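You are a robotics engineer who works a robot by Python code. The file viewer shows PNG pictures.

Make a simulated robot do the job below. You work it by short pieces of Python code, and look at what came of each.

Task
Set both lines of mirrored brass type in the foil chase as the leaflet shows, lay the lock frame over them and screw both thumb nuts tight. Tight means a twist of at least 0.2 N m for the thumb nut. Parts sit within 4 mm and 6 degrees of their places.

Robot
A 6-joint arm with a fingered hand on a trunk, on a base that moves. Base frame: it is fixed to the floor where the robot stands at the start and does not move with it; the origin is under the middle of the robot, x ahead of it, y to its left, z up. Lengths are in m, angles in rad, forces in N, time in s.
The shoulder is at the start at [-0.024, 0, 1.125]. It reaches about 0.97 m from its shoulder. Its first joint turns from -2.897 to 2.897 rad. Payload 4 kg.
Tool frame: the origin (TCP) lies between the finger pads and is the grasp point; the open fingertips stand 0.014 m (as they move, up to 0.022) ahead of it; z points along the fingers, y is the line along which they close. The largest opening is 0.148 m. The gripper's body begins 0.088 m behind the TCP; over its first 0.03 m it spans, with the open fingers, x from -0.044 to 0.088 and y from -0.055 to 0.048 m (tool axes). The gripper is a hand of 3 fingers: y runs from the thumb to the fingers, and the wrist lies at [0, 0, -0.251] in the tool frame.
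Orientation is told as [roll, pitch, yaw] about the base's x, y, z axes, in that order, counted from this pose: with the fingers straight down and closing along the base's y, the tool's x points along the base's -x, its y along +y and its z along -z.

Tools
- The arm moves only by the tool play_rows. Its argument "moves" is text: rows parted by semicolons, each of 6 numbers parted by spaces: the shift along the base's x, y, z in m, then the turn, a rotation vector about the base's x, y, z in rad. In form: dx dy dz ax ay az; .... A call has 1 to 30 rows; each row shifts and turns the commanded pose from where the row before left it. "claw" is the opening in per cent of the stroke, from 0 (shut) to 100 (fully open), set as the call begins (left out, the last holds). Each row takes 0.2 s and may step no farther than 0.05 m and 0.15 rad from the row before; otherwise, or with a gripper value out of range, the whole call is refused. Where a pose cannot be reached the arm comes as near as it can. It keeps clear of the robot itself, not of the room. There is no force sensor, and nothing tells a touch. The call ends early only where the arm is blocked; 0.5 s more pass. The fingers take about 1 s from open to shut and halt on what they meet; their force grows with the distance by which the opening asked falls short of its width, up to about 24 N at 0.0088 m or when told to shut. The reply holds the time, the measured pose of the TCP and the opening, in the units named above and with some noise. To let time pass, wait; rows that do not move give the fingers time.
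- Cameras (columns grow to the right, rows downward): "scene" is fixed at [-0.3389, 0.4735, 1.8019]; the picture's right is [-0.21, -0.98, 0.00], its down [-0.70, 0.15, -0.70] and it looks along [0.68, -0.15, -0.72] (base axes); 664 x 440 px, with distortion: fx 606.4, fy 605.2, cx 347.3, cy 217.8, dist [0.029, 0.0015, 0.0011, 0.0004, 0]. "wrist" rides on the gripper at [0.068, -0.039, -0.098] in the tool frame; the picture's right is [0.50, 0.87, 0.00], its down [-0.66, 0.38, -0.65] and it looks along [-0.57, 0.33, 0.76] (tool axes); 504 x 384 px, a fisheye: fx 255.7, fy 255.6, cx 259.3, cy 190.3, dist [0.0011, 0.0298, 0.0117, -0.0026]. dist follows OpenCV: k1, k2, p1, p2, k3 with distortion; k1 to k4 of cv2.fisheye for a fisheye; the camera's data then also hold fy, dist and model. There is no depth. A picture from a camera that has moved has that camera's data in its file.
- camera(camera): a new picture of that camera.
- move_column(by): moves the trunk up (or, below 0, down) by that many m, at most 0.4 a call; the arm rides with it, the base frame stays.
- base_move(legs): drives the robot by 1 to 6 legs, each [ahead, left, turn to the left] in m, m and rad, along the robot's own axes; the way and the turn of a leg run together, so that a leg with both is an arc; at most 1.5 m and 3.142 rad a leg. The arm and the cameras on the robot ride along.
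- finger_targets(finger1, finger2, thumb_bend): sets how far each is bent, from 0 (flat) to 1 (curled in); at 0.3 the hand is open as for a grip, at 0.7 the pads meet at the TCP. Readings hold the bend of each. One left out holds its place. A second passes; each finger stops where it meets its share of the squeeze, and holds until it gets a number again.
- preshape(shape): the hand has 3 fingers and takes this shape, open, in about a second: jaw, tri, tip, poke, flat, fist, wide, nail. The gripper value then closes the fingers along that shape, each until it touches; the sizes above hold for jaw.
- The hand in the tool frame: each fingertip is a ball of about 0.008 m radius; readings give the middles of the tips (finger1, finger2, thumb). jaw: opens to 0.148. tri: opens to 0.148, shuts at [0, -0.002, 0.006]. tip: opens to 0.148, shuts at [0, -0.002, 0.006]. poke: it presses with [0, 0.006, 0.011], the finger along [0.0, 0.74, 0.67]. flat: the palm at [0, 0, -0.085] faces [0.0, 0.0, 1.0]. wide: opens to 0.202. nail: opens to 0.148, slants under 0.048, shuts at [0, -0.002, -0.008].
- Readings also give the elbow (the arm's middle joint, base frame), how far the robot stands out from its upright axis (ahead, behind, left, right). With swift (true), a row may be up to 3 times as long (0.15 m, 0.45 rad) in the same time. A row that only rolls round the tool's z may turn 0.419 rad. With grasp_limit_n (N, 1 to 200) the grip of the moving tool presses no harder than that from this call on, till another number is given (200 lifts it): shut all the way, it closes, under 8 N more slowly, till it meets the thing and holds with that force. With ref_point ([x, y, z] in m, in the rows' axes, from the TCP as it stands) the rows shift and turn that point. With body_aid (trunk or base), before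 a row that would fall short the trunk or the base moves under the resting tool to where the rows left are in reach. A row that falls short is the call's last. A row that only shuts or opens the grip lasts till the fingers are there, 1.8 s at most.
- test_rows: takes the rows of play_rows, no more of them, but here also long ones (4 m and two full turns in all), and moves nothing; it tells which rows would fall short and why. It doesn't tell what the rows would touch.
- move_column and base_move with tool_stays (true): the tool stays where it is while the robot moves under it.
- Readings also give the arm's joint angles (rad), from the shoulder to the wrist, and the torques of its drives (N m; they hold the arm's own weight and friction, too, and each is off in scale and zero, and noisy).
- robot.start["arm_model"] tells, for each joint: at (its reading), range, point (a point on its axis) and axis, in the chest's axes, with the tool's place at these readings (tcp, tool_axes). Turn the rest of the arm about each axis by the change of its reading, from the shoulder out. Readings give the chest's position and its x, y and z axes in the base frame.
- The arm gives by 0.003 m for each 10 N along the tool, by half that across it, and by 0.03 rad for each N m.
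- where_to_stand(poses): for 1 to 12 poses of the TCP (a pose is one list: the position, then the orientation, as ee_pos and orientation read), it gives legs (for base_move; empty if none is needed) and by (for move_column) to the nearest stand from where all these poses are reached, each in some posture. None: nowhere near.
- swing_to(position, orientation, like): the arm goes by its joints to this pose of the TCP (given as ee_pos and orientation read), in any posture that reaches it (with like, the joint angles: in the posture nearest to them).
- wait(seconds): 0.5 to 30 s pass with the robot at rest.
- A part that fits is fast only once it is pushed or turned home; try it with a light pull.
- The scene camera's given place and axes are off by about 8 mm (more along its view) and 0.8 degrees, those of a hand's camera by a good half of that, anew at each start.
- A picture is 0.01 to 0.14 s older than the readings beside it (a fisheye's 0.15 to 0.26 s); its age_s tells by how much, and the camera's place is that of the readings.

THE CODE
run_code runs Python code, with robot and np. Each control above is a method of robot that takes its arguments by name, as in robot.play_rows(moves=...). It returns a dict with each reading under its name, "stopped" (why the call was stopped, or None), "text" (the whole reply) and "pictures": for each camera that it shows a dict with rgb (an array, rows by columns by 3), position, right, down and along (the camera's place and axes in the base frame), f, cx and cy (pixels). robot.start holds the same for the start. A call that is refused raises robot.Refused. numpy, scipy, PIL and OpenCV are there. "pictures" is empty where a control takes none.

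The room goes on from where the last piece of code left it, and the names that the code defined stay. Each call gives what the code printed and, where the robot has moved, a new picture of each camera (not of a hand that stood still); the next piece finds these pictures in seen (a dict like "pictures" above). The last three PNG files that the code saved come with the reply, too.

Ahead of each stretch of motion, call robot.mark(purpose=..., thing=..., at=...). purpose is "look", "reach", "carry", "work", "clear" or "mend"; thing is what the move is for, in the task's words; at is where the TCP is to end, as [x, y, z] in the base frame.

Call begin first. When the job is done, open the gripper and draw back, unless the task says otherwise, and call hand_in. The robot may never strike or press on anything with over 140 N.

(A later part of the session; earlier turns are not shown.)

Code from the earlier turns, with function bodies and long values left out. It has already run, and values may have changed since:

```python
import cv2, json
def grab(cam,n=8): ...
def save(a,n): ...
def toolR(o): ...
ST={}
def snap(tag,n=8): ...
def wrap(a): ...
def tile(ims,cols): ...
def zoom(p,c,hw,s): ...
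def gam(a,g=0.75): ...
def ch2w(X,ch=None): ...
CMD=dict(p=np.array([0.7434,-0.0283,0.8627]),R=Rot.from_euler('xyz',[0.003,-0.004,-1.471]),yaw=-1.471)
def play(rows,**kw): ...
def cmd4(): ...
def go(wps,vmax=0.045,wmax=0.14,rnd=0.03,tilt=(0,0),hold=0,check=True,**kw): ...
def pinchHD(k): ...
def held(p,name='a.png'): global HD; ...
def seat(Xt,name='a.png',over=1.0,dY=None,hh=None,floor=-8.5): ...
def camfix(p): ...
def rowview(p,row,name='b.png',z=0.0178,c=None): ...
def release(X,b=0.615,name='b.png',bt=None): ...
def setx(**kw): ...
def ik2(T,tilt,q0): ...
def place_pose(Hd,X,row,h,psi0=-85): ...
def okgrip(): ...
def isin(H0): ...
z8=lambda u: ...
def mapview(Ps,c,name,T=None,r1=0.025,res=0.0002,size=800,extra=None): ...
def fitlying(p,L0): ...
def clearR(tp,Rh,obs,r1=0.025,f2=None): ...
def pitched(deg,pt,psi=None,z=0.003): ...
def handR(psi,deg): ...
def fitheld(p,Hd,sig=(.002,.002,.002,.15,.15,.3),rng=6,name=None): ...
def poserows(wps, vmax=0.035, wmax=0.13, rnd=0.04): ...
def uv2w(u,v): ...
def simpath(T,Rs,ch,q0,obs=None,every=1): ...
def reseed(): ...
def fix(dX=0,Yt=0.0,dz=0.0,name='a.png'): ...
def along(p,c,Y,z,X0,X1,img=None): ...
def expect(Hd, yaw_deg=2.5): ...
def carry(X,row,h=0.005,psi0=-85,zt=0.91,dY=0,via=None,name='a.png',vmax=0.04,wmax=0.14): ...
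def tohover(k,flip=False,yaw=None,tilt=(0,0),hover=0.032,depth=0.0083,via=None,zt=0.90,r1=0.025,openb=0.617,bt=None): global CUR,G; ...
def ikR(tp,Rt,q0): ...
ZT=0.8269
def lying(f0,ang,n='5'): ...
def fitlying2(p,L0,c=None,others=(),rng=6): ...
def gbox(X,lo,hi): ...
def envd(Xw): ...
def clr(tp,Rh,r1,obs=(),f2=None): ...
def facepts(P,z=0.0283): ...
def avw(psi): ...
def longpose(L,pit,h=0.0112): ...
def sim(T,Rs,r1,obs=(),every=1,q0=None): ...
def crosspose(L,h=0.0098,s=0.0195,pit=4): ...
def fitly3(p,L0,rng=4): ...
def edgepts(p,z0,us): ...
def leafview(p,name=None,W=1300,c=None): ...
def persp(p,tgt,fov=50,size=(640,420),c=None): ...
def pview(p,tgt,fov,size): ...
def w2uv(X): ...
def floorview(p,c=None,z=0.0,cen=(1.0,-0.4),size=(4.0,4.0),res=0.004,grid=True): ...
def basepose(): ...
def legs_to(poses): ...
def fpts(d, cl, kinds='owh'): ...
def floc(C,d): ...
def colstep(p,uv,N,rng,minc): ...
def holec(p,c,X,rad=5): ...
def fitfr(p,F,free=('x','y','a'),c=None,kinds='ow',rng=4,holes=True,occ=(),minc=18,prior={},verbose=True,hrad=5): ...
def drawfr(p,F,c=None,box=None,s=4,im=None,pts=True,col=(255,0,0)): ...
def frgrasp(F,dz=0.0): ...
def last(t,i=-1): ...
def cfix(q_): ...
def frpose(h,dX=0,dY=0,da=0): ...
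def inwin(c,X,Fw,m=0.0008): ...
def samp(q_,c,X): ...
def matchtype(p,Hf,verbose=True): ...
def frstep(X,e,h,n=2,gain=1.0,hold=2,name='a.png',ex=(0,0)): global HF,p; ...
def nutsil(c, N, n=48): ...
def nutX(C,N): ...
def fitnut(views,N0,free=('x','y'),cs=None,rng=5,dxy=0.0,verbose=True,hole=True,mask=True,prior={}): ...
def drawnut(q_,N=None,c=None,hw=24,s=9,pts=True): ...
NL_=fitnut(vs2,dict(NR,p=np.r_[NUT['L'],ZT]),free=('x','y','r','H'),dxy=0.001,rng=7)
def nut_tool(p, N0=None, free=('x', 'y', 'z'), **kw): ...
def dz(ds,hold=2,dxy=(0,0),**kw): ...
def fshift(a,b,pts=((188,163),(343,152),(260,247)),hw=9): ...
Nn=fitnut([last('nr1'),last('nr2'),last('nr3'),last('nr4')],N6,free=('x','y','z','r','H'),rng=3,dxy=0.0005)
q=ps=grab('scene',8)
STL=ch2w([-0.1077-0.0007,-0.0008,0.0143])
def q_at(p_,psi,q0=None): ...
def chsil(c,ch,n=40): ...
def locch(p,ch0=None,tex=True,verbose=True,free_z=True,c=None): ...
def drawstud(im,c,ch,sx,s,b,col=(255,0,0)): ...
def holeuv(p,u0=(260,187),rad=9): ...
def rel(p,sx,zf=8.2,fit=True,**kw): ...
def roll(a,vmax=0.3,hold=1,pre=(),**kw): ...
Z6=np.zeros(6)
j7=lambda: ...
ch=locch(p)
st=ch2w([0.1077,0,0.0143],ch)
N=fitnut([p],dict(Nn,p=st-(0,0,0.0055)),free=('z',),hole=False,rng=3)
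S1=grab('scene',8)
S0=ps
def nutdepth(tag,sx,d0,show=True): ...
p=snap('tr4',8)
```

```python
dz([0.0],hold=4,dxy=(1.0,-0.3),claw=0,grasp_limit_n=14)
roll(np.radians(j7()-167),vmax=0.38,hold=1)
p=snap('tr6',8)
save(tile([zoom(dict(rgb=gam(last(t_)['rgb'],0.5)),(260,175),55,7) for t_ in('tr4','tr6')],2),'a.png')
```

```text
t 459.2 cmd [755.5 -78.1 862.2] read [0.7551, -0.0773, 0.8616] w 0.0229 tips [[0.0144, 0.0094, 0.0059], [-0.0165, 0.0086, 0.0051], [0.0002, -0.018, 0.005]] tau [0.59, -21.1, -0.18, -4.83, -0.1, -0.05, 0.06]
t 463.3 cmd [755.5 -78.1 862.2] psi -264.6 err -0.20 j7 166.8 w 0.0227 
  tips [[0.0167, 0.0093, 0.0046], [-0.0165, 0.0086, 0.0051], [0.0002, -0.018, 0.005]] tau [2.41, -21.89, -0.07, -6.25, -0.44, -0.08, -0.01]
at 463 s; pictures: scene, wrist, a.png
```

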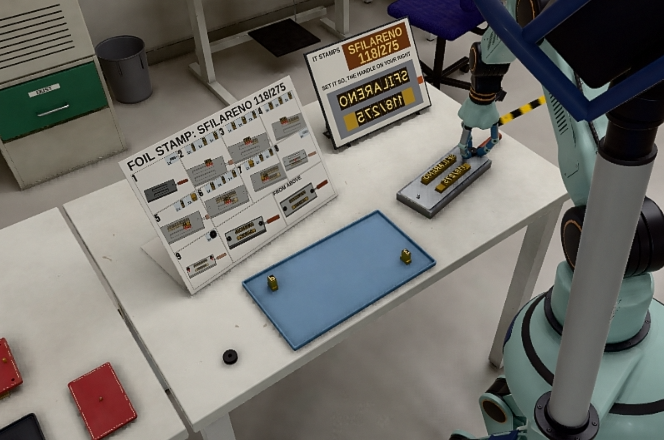

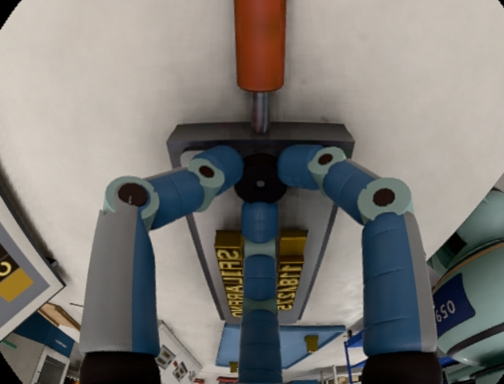

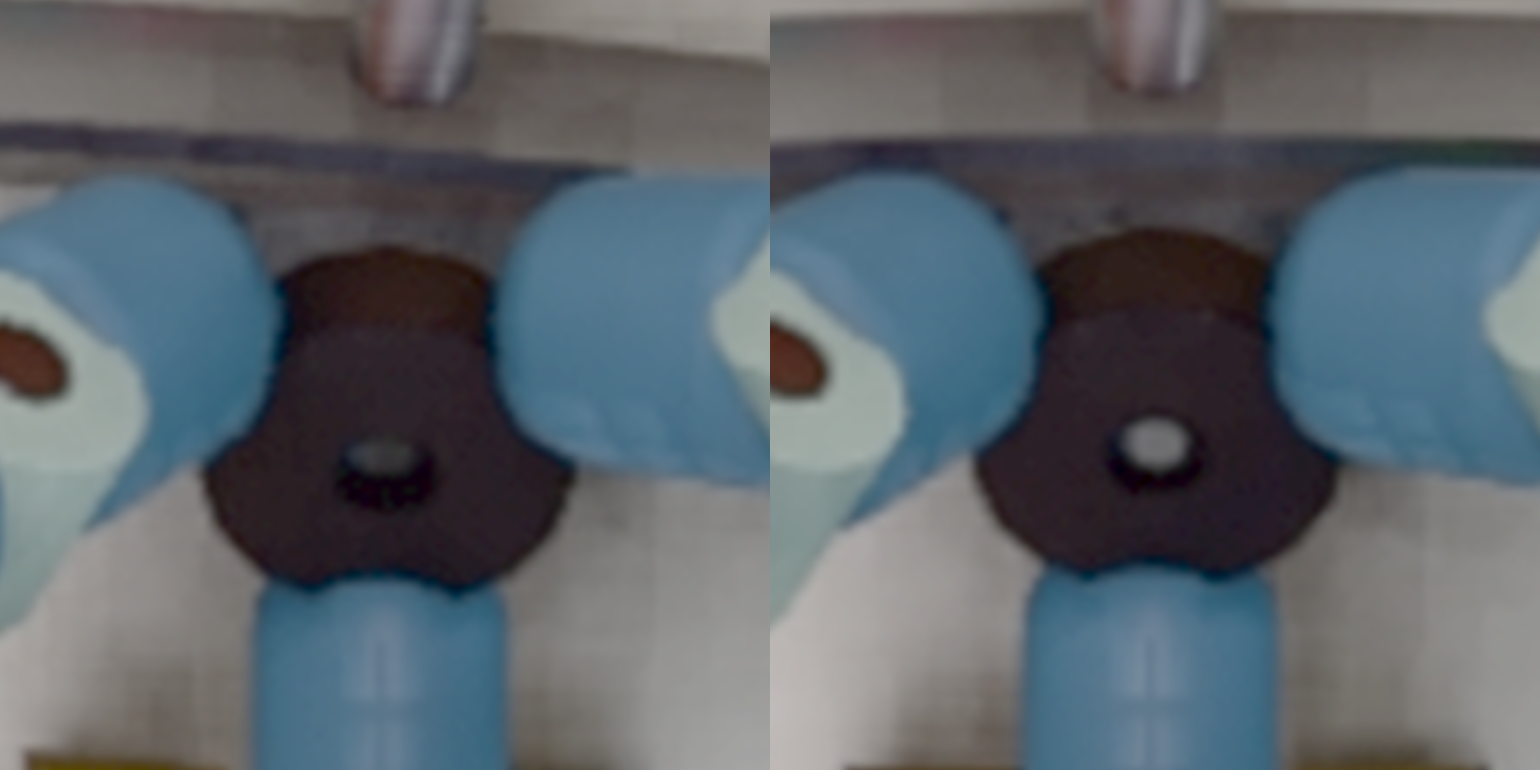

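```python
roll(np.radians(j7()+167),vmax=0.41,hold=2,pre=[Z6],claw=24)
nutdepth('tr7',1,7.8)
def chmoved():
    S1=grab('scene',6); print('scene shift px',fshift(S0,S1,pts=((402,197),(432,211),(440,180),(272,284)),hw=8))
chmoved()
```

```text
t 467.8 cmd [755.5 -78.1 862.2] psi 69.2 err 0.23 j7 -167.3 w 0.0363 
  tips [[0.0219, 0.0131, 0.0068], [-0.0214, 0.0118, 0.0055], [-0.0006, -0.0253, 0.0062]] tau [0.35, -21.08, -0.01, -4.94, -0.12, -0.06, 0.04]
chase n 63 68672 rms 0.26 ncc 0.81 shift [ 2.12 -1.2   0.56] 0.53 sd [0.17 0.06 0.09 0.1 ]
stud top tool [ 0.56 -0.44  0.34] nut foot below stud top 7.67 n 22 | tips above frame 1.6
scene shift px [(-0.07, -0.08), (0.0, -0.11), (0.02, 0.12), (-0.02, -0.01)]
at 468 s; pictures: scene, wrist, a.png
```

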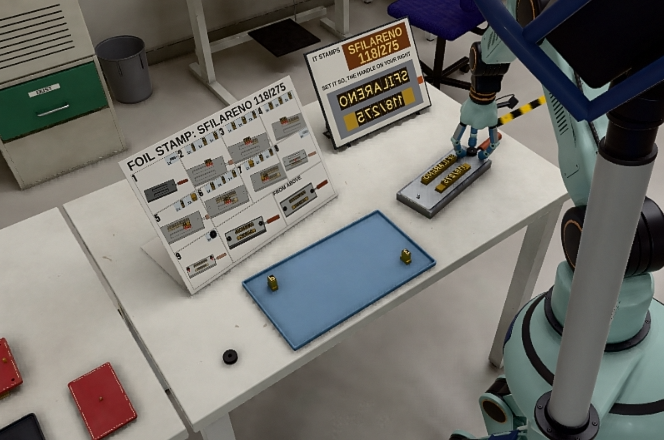

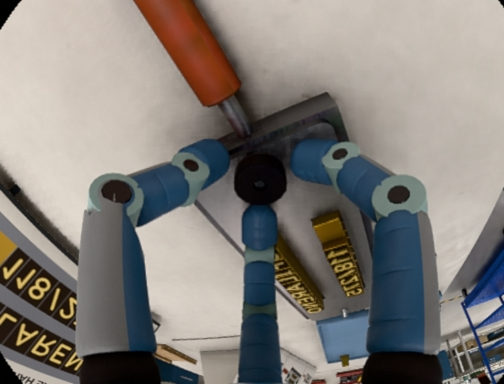

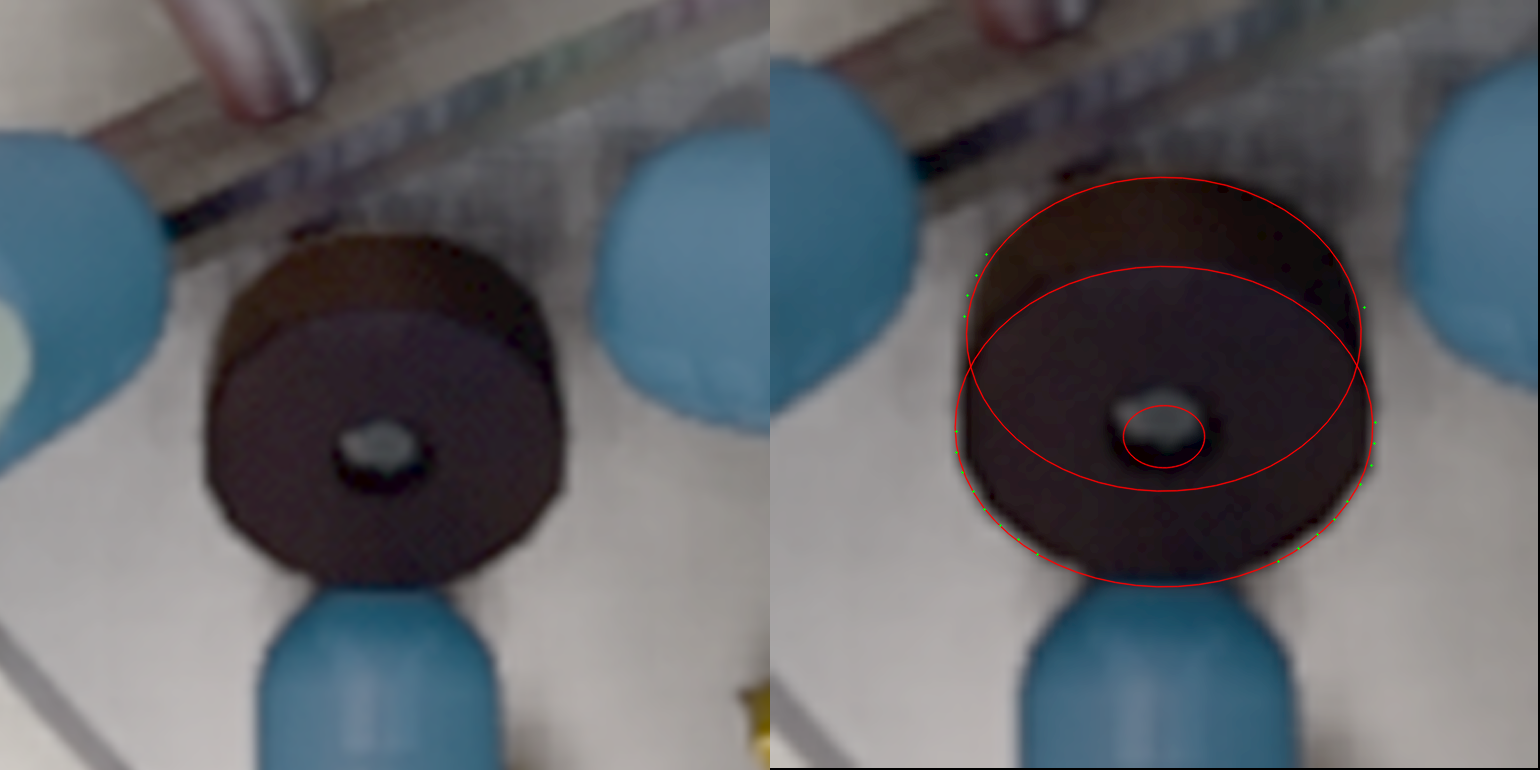

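```python
def feel(total_deg,piece=37,thr=0.09):
    n=int(np.ceil(abs(total_deg)/piece)); a=np.radians(total_deg)/n
    for i in range(n):
        r=play([np.r_[0,0,0,0,0,a/2]]*2); tq=r['joint torques']
        print('t',r['clock'],'j7 %.1f'%j7(),'err %.2f'%np.degrees(wrap(r['orientation'][2]-CMD['yaw'])),'w',r['width'],'tau',tq)
        if abs(tq[6])>thr or r['stopped']: return True
    return False
dz([0.0],hold=4,claw=0,grasp_limit_n=14)
roll(-np.radians(150),vmax=0.38,hold=0)
hit=abs(ST['joint torques'][6])>0.09 or feel(j7()-167)
print(hit); chmoved()
p=snap('tr8',8)
save(tile([zoom(dict(rgb=gam(last(t_)['rgb'],0.5)),(260,175),55,7) for t_ in('tr6','tr8')],2),'a.png')
```

```text
t 469.8 cmd [755.5 -78.1 862.2] read [0.7552, -0.0777, 0.8615] w 0.0233 tips [[0.0165, 0.0103, 0.0044], [-0.0158, 0.0093, 0.0057], [0.0001, -0.0175, 0.0047]] tau [0.62, -21.97, 0.0, -5.99, 0.04, -0.23, -0.03]
t 472.3 cmd [755.5 -78.1 862.2] psi -80.8 err 0.06 j7 -17.1 w 0.0232 
  tips [[0.0157, 0.009, 0.0043], [-0.0158, 0.0093, 0.0057], [0.0002, -0.019, 0.0068]] tau [1.36, -21.94, -0.12, -5.92, -0.18, 0.02, -0.03]
t 473.2 j7 19.6 err 0.14 w 0.0229 tau [1.44, -23.45, -0.13, -5.97, 0.03, -0.23, 0.0]
t 474.2 j7 56.2 err 0.06 w 0.0235 tau [0.96, -23.75, -0.16, -6.27, -0.02, -0.08, -0.02]
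t 475.4 j7 93.7 err -0.03 w 0.0236 tau [0.91, -22.38, -0.04, -6.62, -0.05, -0.32, 0.02]
t 476.2 j7 130.5 err -0.23 w 0.0234 tau [0.62, -24.37, -0.09, -7.12, -0.05, -0.37, 0.03]
t 477.0 j7 167.3 err -0.09 w 0.023 tau [1.33, -24.38, -0.16, -7.76, -0.2, -0.49, -0.02]
False
scene shift px [(-0.06, -0.05), (-0.02, -0.11), (0.05, 0.13), (-0.01, 0.0)]
at 477 s; pictures: scene, wrist, a.png
```

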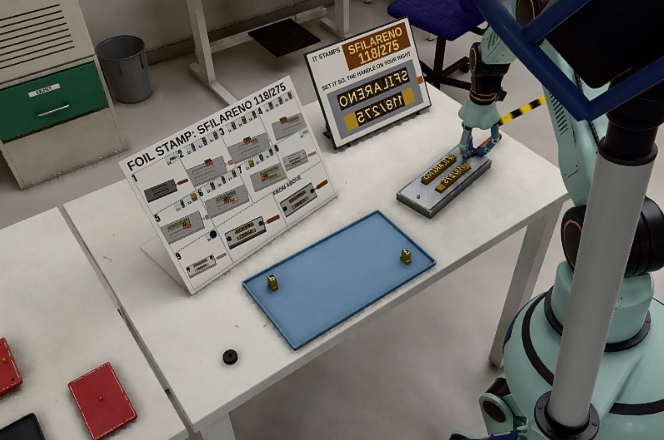

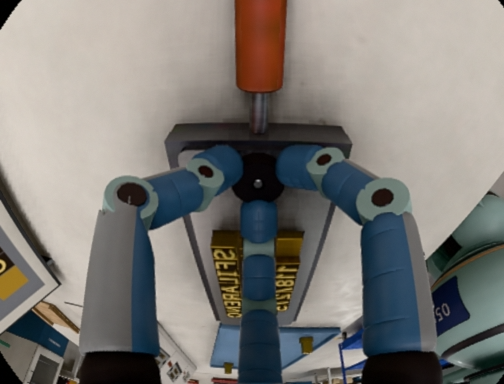

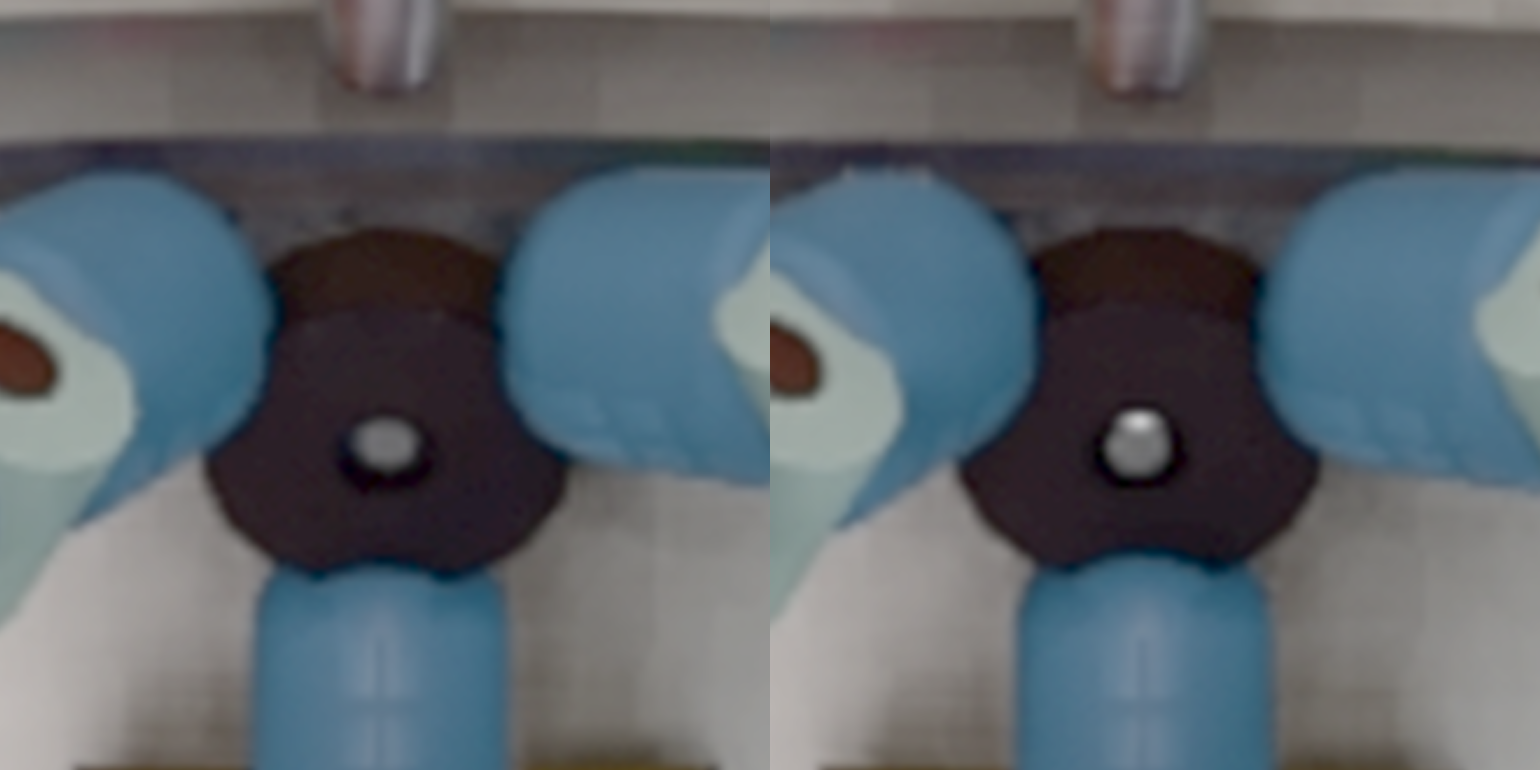

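```python
roll(np.radians(j7()+167),vmax=0.41,hold=2,pre=[Z6],claw=24)
nutdepth('tr9',1,8.8)
```

```text
t 482.1 cmd [755.5 -78.1 862.2] psi 69.4 err -0.11 j7 -167.0 w 0.0363 
  tips [[0.0222, 0.0133, 0.0055], [-0.0222, 0.0129, 0.0055], [-0.0005, -0.0261, 0.0061]] tau [0.71, -20.74, -0.15, -5.32, -0.02, -0.09, 0.0]
chase n 71 66951 rms 0.44 ncc 0.80 shift [ 2.54 -1.99 -1.44] -0.1 sd [0.19 0.06 0.1  0.09]
stud top tool [0.63 0.03 2.34] nut foot below stud top 8.41 n 23 | tips above frame 3.6
at 482 s; pictures: scene, wrist, a.png
```

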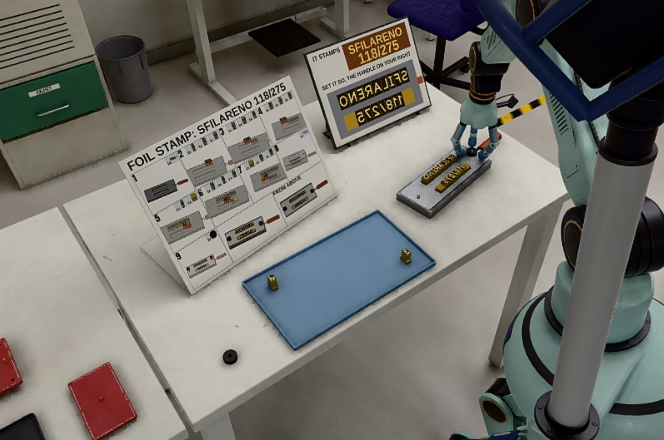

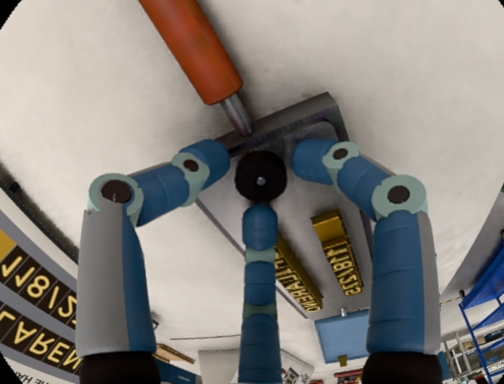

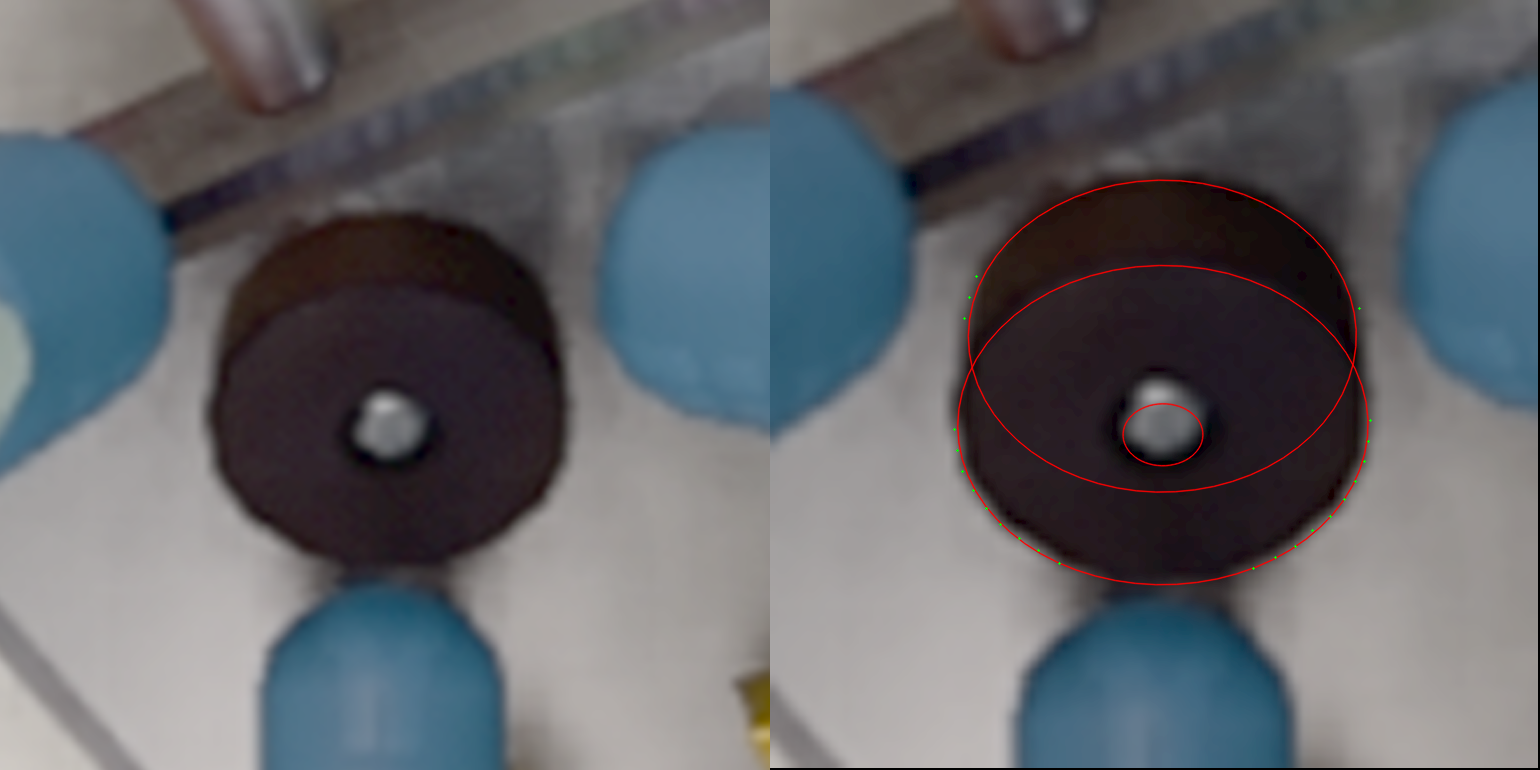

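```python
dz([-1.6],hold=4,claw=0,grasp_limit_n=14)
hit=feel(j7()-167)
print(hit); chmoved()
p=snap('tr10',8)
save(tile([zoom(dict(rgb=gam(last(t_)['rgb'],0.5)),(260,175),55,7) for t_ in('tr8','tr10')],2),'a.png')
```

```text
t 483.4 cmd [755.5 -78.1 860.6] read [0.7572, -0.077, 0.8615] w 0.0234 tips [[0.016, 0.0091, 0.0045], [-0.0161, 0.0089, 0.0045], [-0.0006, -0.0186, 0.0055]] tau [0.47, -19.65, -0.14, -4.56, -0.08, -0.09, 0.03]
t 484.2 j7 -133.5 err -0.11 w 0.0233 tau [0.72, -20.69, -0.14, -5.24, 0.02, 0.07, -0.01]
t 485.0 j7 -100.2 err -0.12 w 0.0239 tau [0.83, -19.84, -0.09, -4.39, 0.14, -0.15, 0.06]
t 485.8 j7 -67.1 err 0.28 w 0.0247 tau [1.1, -20.17, -0.09, -5.25, 0.11, -0.75, 0.04]
t 486.6 j7 -33.5 err -0.01 w 0.0247 tau [1.31, -20.22, -0.16, -5.59, -0.01, -0.76, 0.11]
True
scene shift px [(-0.11, -0.03), (-0.0, -0.16), (-0.02, 0.11), (-0.02, -0.02)]
at 487 s; pictures: scene, wrist, a.png
```

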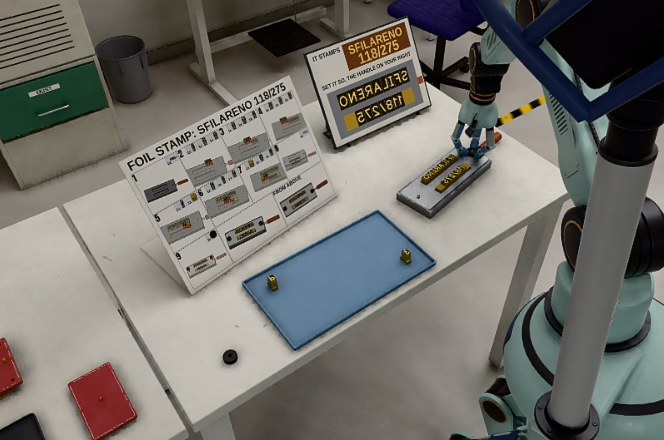

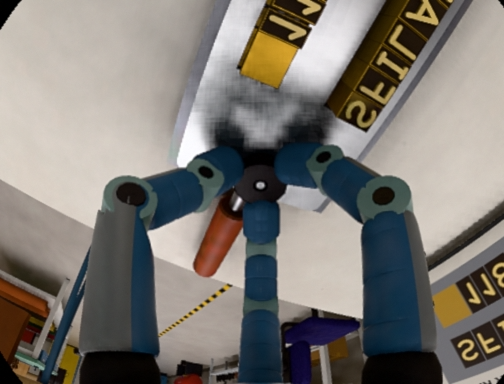

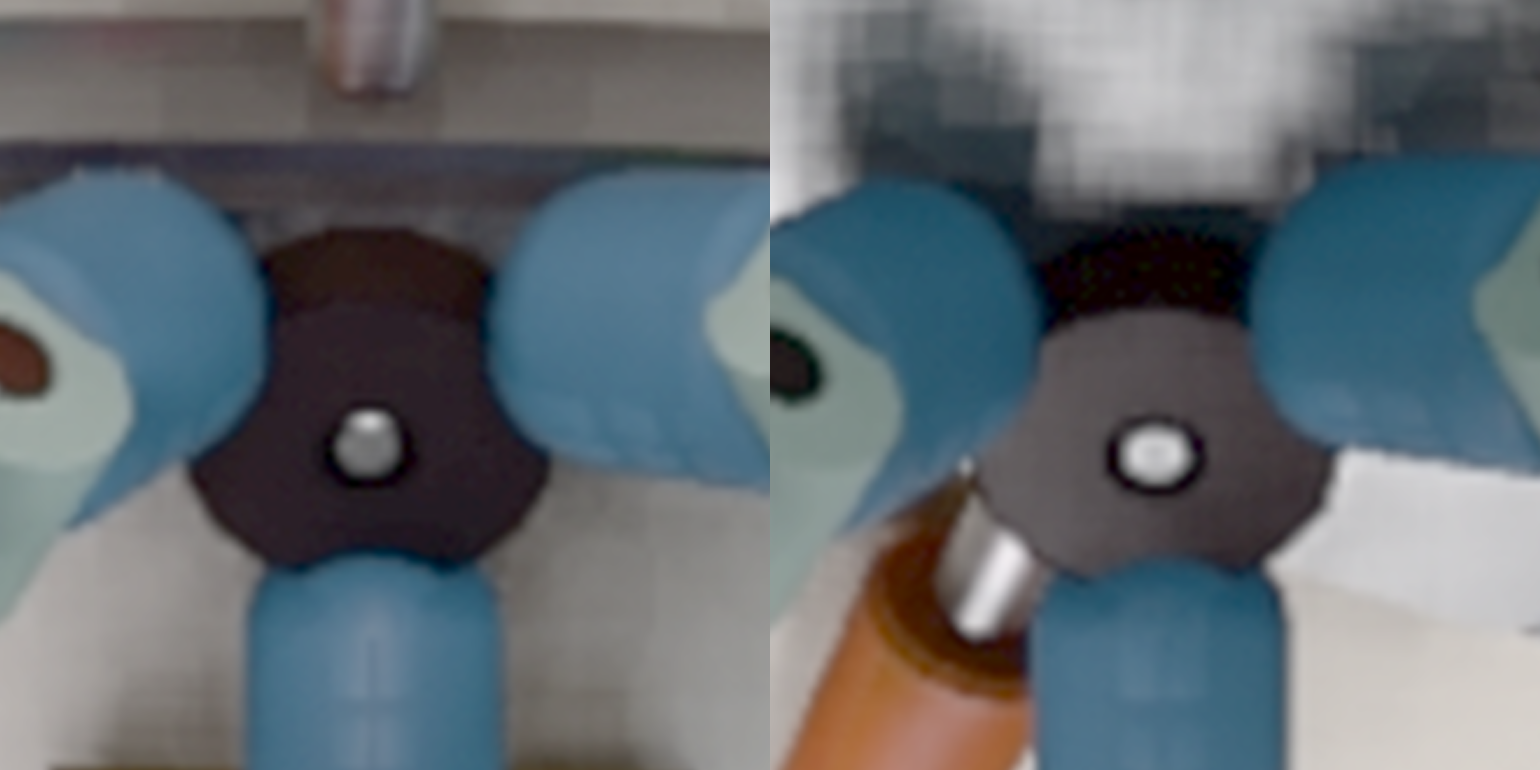

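```python
def pull(deg,**kw):
    a=-np.radians(deg); r=play([np.r_[0,0,0,0,0,a*.55],np.r_[0,0,0,0,0,a*.45]],**kw)
    print('t',r['clock'],'j7 %.1f'%j7(),'err %.2f'%np.degrees(wrap(r['orientation'][2]-CMD['yaw'])),'w',r['width'],'tau',r['joint torques'],'tips',r['fingertips']); return r['joint torques'][6]
for i in range(3):
    tq=pull(15,claw=0,grasp_limit_n=200) if i==0 else pull(15)
    if tq>0.30: break
chmoved()
p=snap('tr11',8)
save(tile([zoom(dict(rgb=gam(last(t_)['rgb'],0.5)),(260,175),55,7) for t_ in('tr10','tr11')],2),'a.png')
```

```text
t 487.4 j7 -18.6 err 0.10 w 0.0241 tau [1.38, -20.99, -0.27, -6.21, -0.01, -0.57, 0.15] tips [[0.015, 0.0072, 0.0047], [-0.0146, 0.0089, 0.0044], [0.0, -0.0171, 0.0056]]
t 488.2 j7 -3.9 err 0.49 w 0.0243 tau [2.96, -21.02, -0.05, -5.67, -0.21, -0.61, 0.24] tips [[0.0163, 0.0064, 0.0052], [-0.0155, 0.0103, 0.0049], [0.0002, -0.0164, 0.0036]]
t 489.0 j7 11.0 err 0.30 w 0.0241 tau [3.12, -20.62, -0.12, -5.79, -0.26, -0.23, 0.28] tips [[0.0163, 0.0061, 0.0062], [-0.0139, 0.0115, 0.005], [0.0002, -0.0164, 0.0036]]
scene shift px [(-0.07, -0.06), (-0.1, -0.19), (-0.02, 0.11), (0.01, 0.01)]
at 489 s; pictures: scene, wrist, a.png
```

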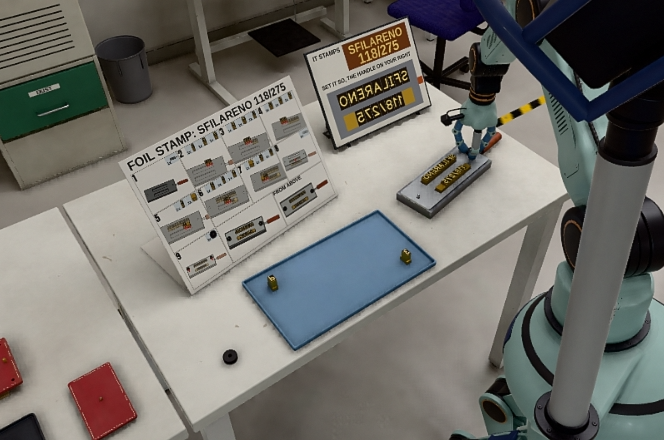

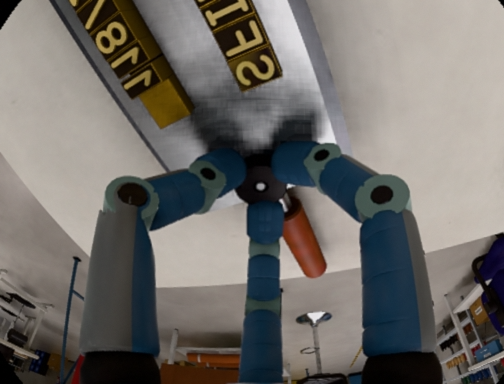

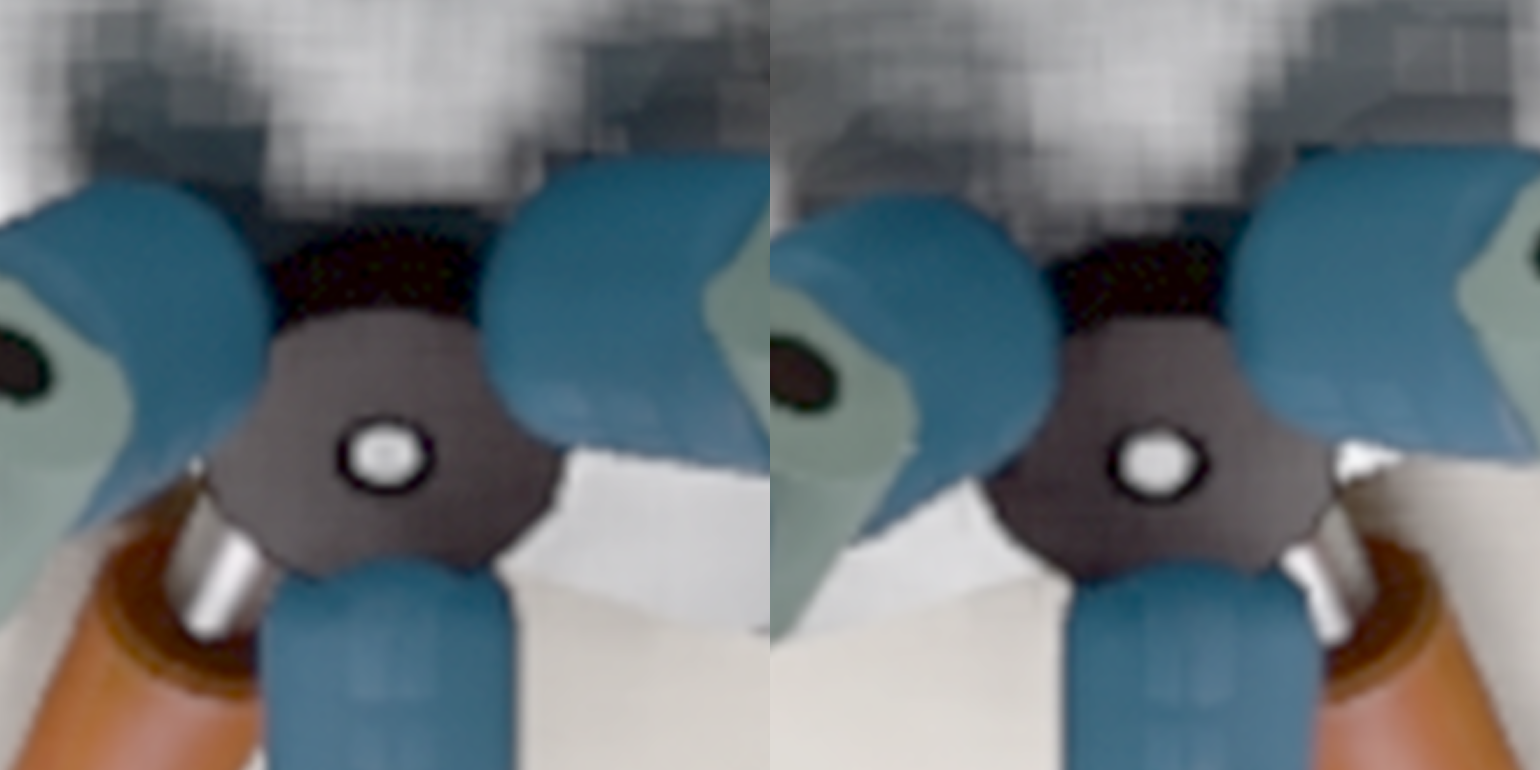

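```python
tq=pull(15)
if tq<0.31: tq=pull(12)
chmoved()
p=snap('tr12',8)
save(tile([zoom(dict(rgb=gam(last(t_)['rgb'],0.5)),(260,175),55,7) for t_ in('tr11','tr12')],2),'a.png')
```

```text
t 489.9 j7 26.2 err 0.46 w 0.0241 tau [2.98, -19.84, -0.2, -5.41, -0.34, -0.53, 0.42] tips [[0.0157, 0.0052, 0.004], [-0.0139, 0.0115, 0.005], [0.0002, -0.0164, 0.0036]]
scene shift px [(-0.06, -0.06), (-0.13, -0.18), (0.01, 0.13), (-0.0, -0.01)]
at 490 s; pictures: scene, wrist, a.png
```

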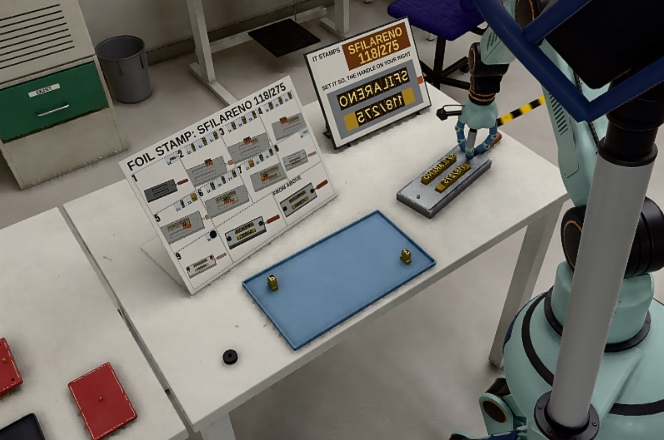

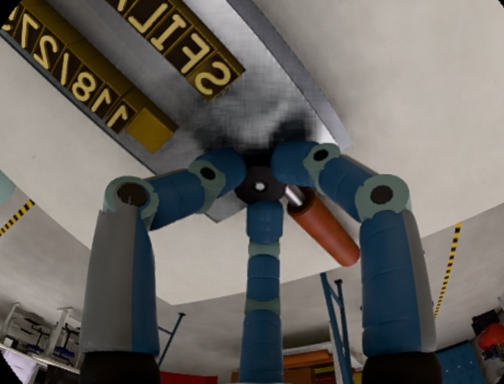

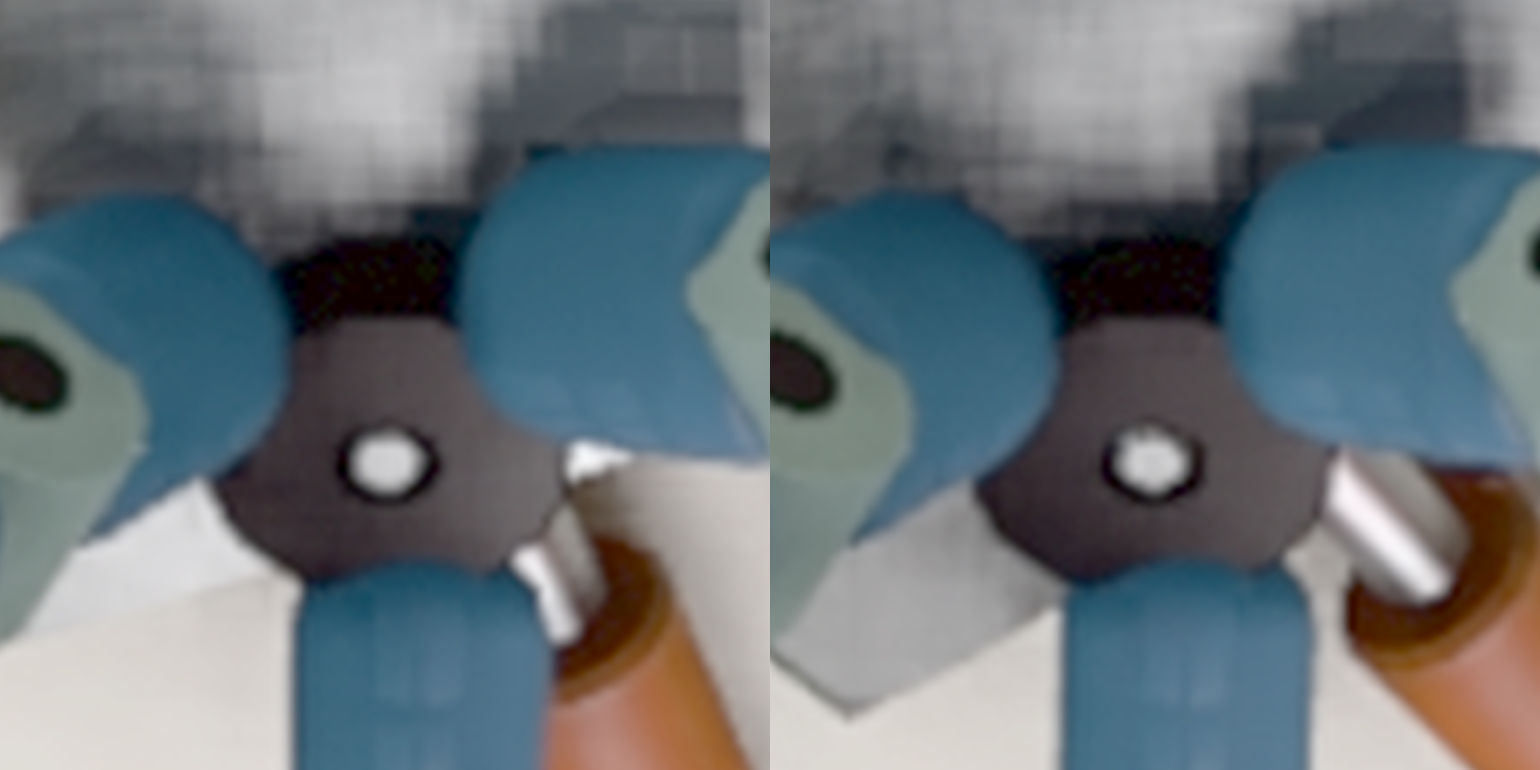

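```python
c0=cmd4(); psiL=np.radians(5)
print(q_at(NL_['p']+(0,0,.03),psiL))
robot.mark(purpose='clear',thing='thumb nut (right)',at=[float(c0[0]),float(c0[1]),0.897])
rows=[Z6]+[np.r_[0,0,d,0,0,0] for d in(.010,.016)]+[np.r_[-.001,.002,.012,0,0,0.03]]
r=play(rows,claw=26); print(r['ee_pos'],r['joint torques'])
p=snap('tr13',8); save(zoom(dict(rgb=gam(p['rgb'],0.55)),(260,160),70,6),'b.png')
robot.mark(purpose='reach',thing='thumb nut (left)',at=[float(NL_['p'][0]),float(NL_['p'][1]),ZT+0.008])
c0=cmd4(); x,y=NL_['p'][:2]
go([[c0[0]-.03,c0[1]+.04,0.925,c0[3]+0.16],[x+.015,y-.02,0.915,psiL-0.08],[x,y,0.89,psiL],[x,y,0.859,psiL]],hold=2,rnd=0.03)
p=snap('nl1',10); print(ST['fingertips'],ST['width'],ST['joint torques'])
NLa=dict(Nn,p=NL_['p'].copy()); N1=fitnut([p],NLa,free=('x','y'),rng=10); N1=fitnut([p],N1,free=('x','y'),rng=5)
N2,t=nut_tool(p,N1,rng=4); print(t)
save(tile([cv2.resize(gam(p['rgb']),None,fx=1.6,fy=1.6),drawnut(p,hw=40,s=7)],2),'a.png')
```

```text
(array([-42.6,  50.4,  74.5,  -6.7,  49.7, -11.3]), np.float64(0.0))
[0.7528, -0.0747, 0.8984] [0.53, -19.74, -0.02, -5.56, -0.02, 0.07, -0.01]
t 496.3 pos [0.3067, 0.5569, 0.8586] ori [0.002, 0.004, 0.088] read-cmd [-1.4  2.  -0.4] q [-43.  51.  74.  -6.  50. -11.]
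[[0.0238, 0.0139, 0.0052], [-0.0235, 0.0141, 0.0062], [0.0001, -0.0265, 0.0059]] 0.0379 [-2.76, -23.1, -0.14, -5.53, 0.02, -0.07, 0.03]
nut n [48] rms 0.16 p [305.9 555.3 826.9] r 12.86 H 9.48 sd [0.09 0.09] 
nut n [48] rms 0.16 p [305.9 555.3 826.9] r 12.86 H 9.48 sd [0.09 0.09] 
nut n [48] rms 0.16 p [305.1 554.8 828.4] r 12.86 H 9.48 sd [0.24 0.18 0.45] 
[ 1.7 -2.1 30.2]
at 496 s; pictures: scene, wrist, b.png, a.png
```

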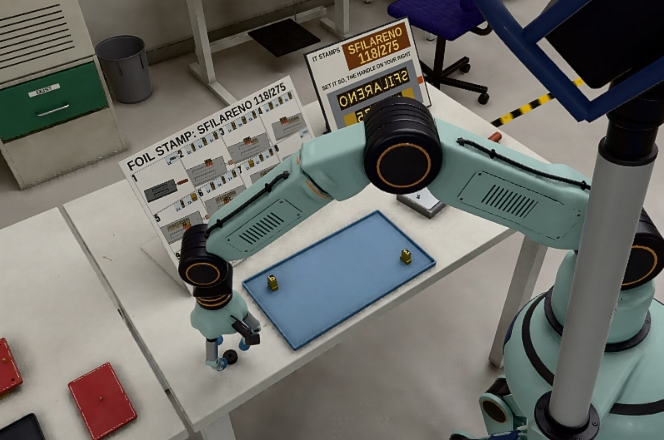

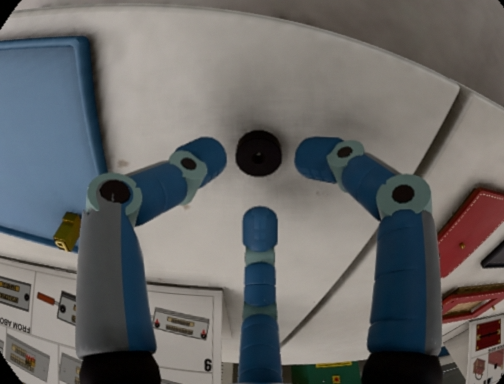

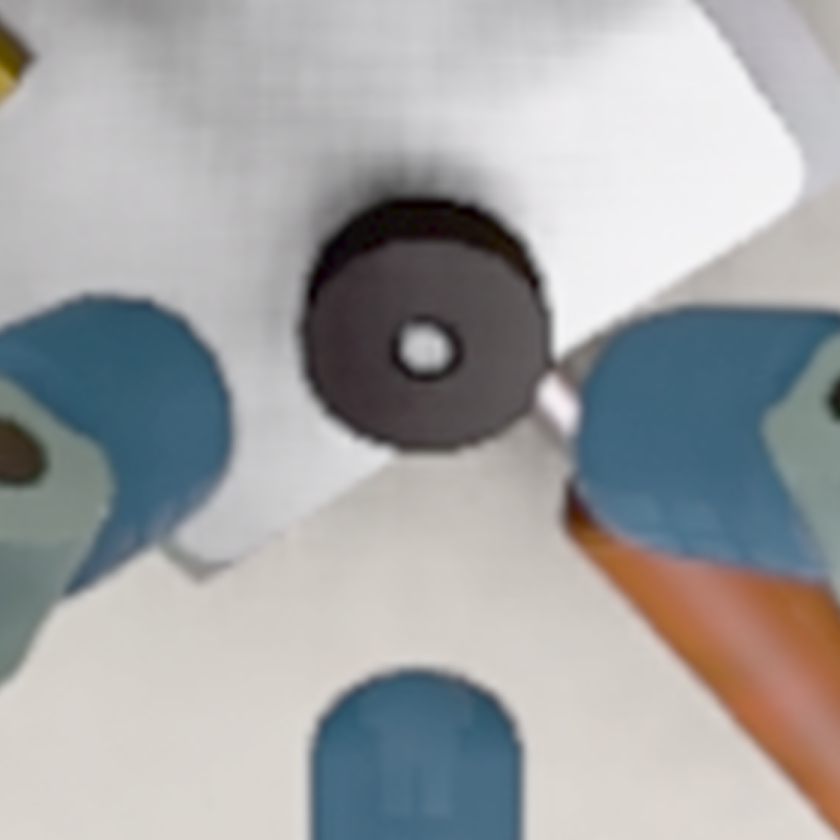

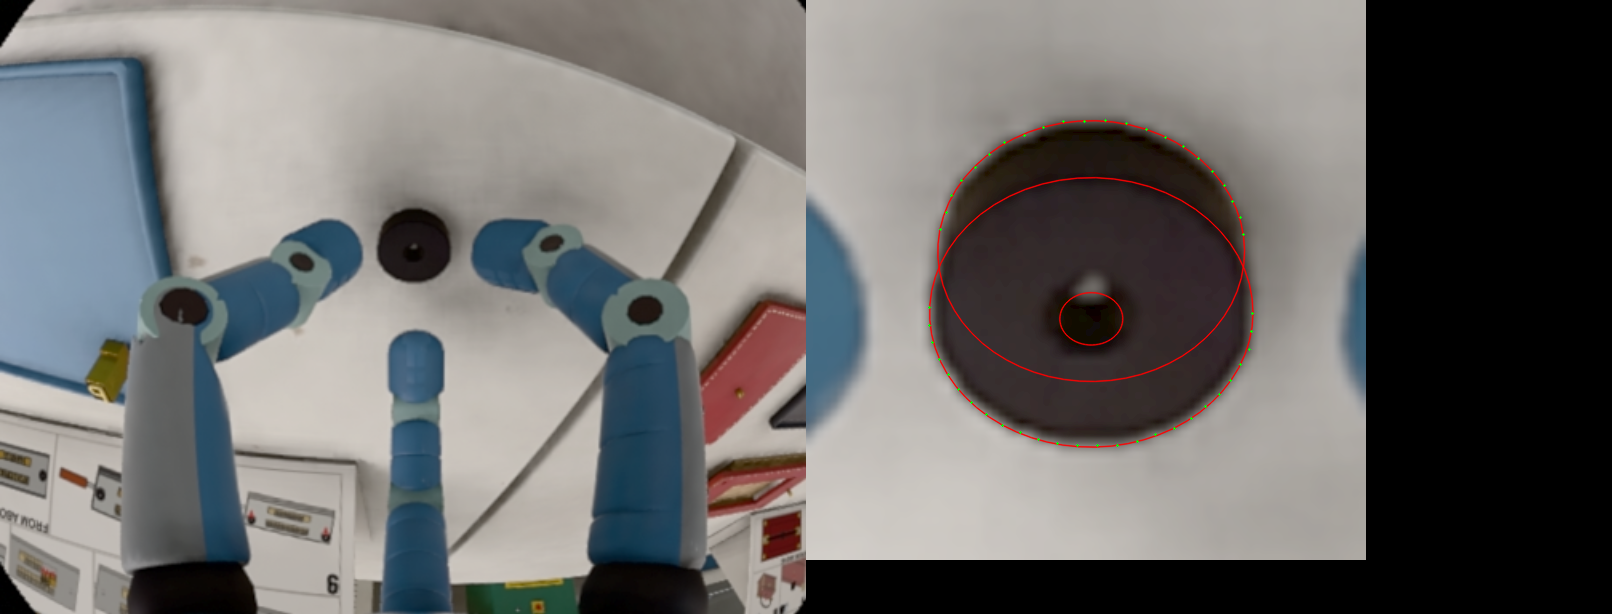

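```python
c0=cmd4()
go([[0.3058,0.5550,c0[2]-0.012,c0[3]],[0.3058,0.5550,0.8373,c0[3]]],vmax=0.012,rnd=0.004,hold=2)
p=snap('nl2',10); print(ST['fingertips'],ST['width'],ST['joint torques'])
N3,t=nut_tool(p,N2,rng=6); print(t)
save(zoom(dict(rgb=gam(p['rgb'],0.6)),(260,185),80,5),'a.png')
```

```text
t 497.6 pos [0.3062, 0.5573, 0.8385] ori [0.004, 0.004, 0.088] read-cmd [0.4 2.3 1.2] q [-43.  52.  74.  -7.  48. -11.]
[[0.0238, 0.0139, 0.0052], [-0.0235, 0.0141, 0.0062], [0.0001, -0.0265, 0.0059]] 0.0379 [-2.89, -23.34, -0.03, -5.3, 0.02, -0.03, -0.03]
nut n [34] rms 0.12 p [306.  555.6 828.4] r 12.86 H 9.48 sd [0.28 0.18 0.42] 
[ 0.3 -1.7 10.1]
at 498 s; pictures: scene, wrist, a.png
```

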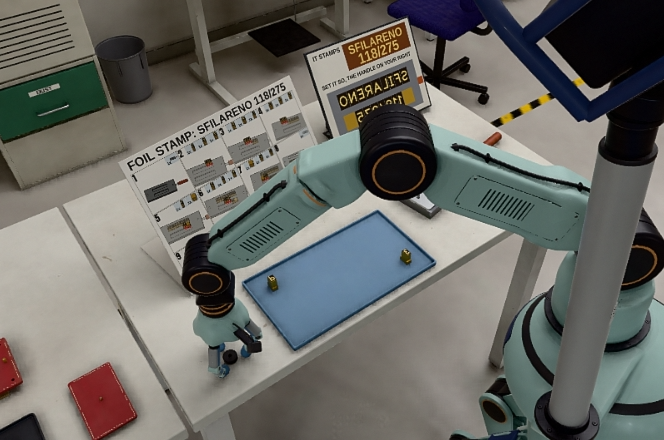

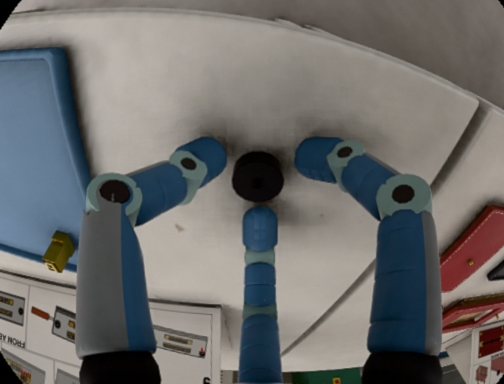

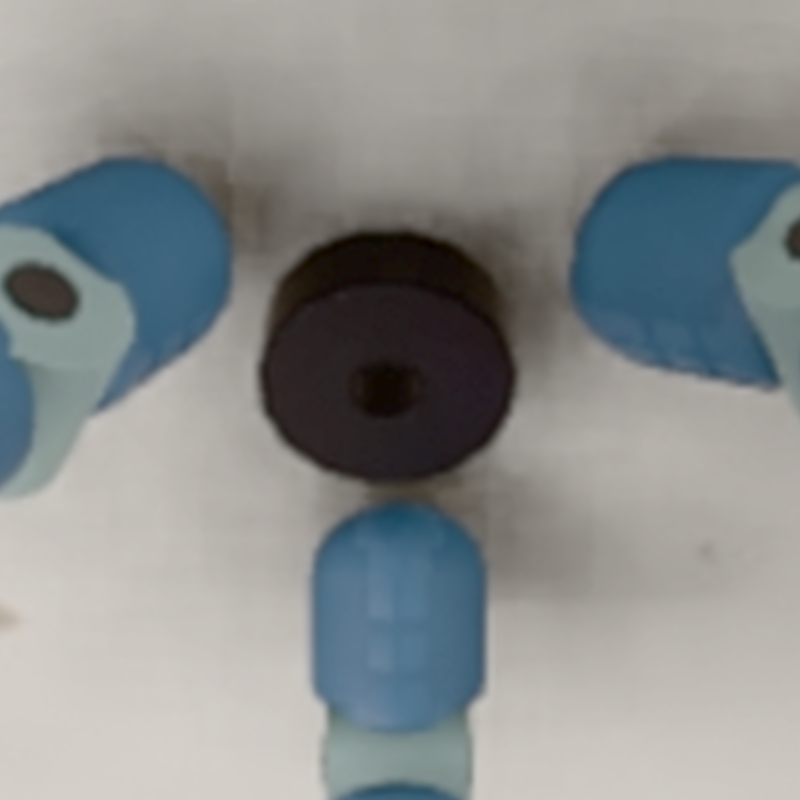

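```python
dz([-1.4,-0.9],dxy=(0,-1.4),hold=1)
p=snap('nl3',8); N4,t=nut_tool(p,N3,rng=6); print(t)
assert t[2]<9.0
dz([0],hold=7,claw=0,grasp_limit_n=14)
p=snap('nl4',8); print(holeuv(p))
assert 0.019<ST['width']<0.026
robot.mark(purpose='carry',thing='thumb nut (left)',at=[float(STL[0]),float(STL[1]),0.865])
dz([0,3,6,8,8,5],hold=1)
p=snap('nl5',10); print(holeuv(p))
save(tile([zoom(dict(rgb=gam(last(t_)['rgb'],0.5)),(260,185),55,7) for t_ in('nl4','nl5')],2),'a.png')
```

```text
t 498.4 cmd [305.8 553.6 835. ] read [0.3065, 0.5554, 0.8362] w 0.0379 tips [[0.0238, 0.0139, 0.0052], [-0.0235, 0.0141, 0.0062], [0.0001, -0.0265, 0.0059]] tau [-2.84, -22.87, -0.08, -5.63, -0.05, 0.07, -0.03]
nut n [34] rms 0.16 p [306.1 555.5 827.7] r 12.86 H 9.48 sd [0.27 0.19 0.41] 
[0.3 0.1 8.5]
t 500.2 cmd [305.8 553.6 835. ] read [0.3066, 0.5554, 0.836] w 0.0214 tips [[0.0171, 0.0102, 0.0051], [-0.0157, 0.0087, 0.0054], [-0.0006, -0.017, 0.0062]] tau [-2.84, -23.22, -0.12, -5.6, -0.02, 0.01, -0.01]
[261.57248093 184.28572046]
t 501.8 cmd [305.8 553.6 865. ] read [0.3074, 0.5544, 0.8661] w 0.0214 tips [[0.016, 0.0105, 0.0047], [-0.0157, 0.0087, 0.0054], [-0.0006, -0.017, 0.0062]] tau [-3.08, -22.4, -0.03, -6.06, -0.05, 0.09, 0.03]
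[261.4929489  184.21424963]
at 502 s; pictures: scene, wrist, a.png
```

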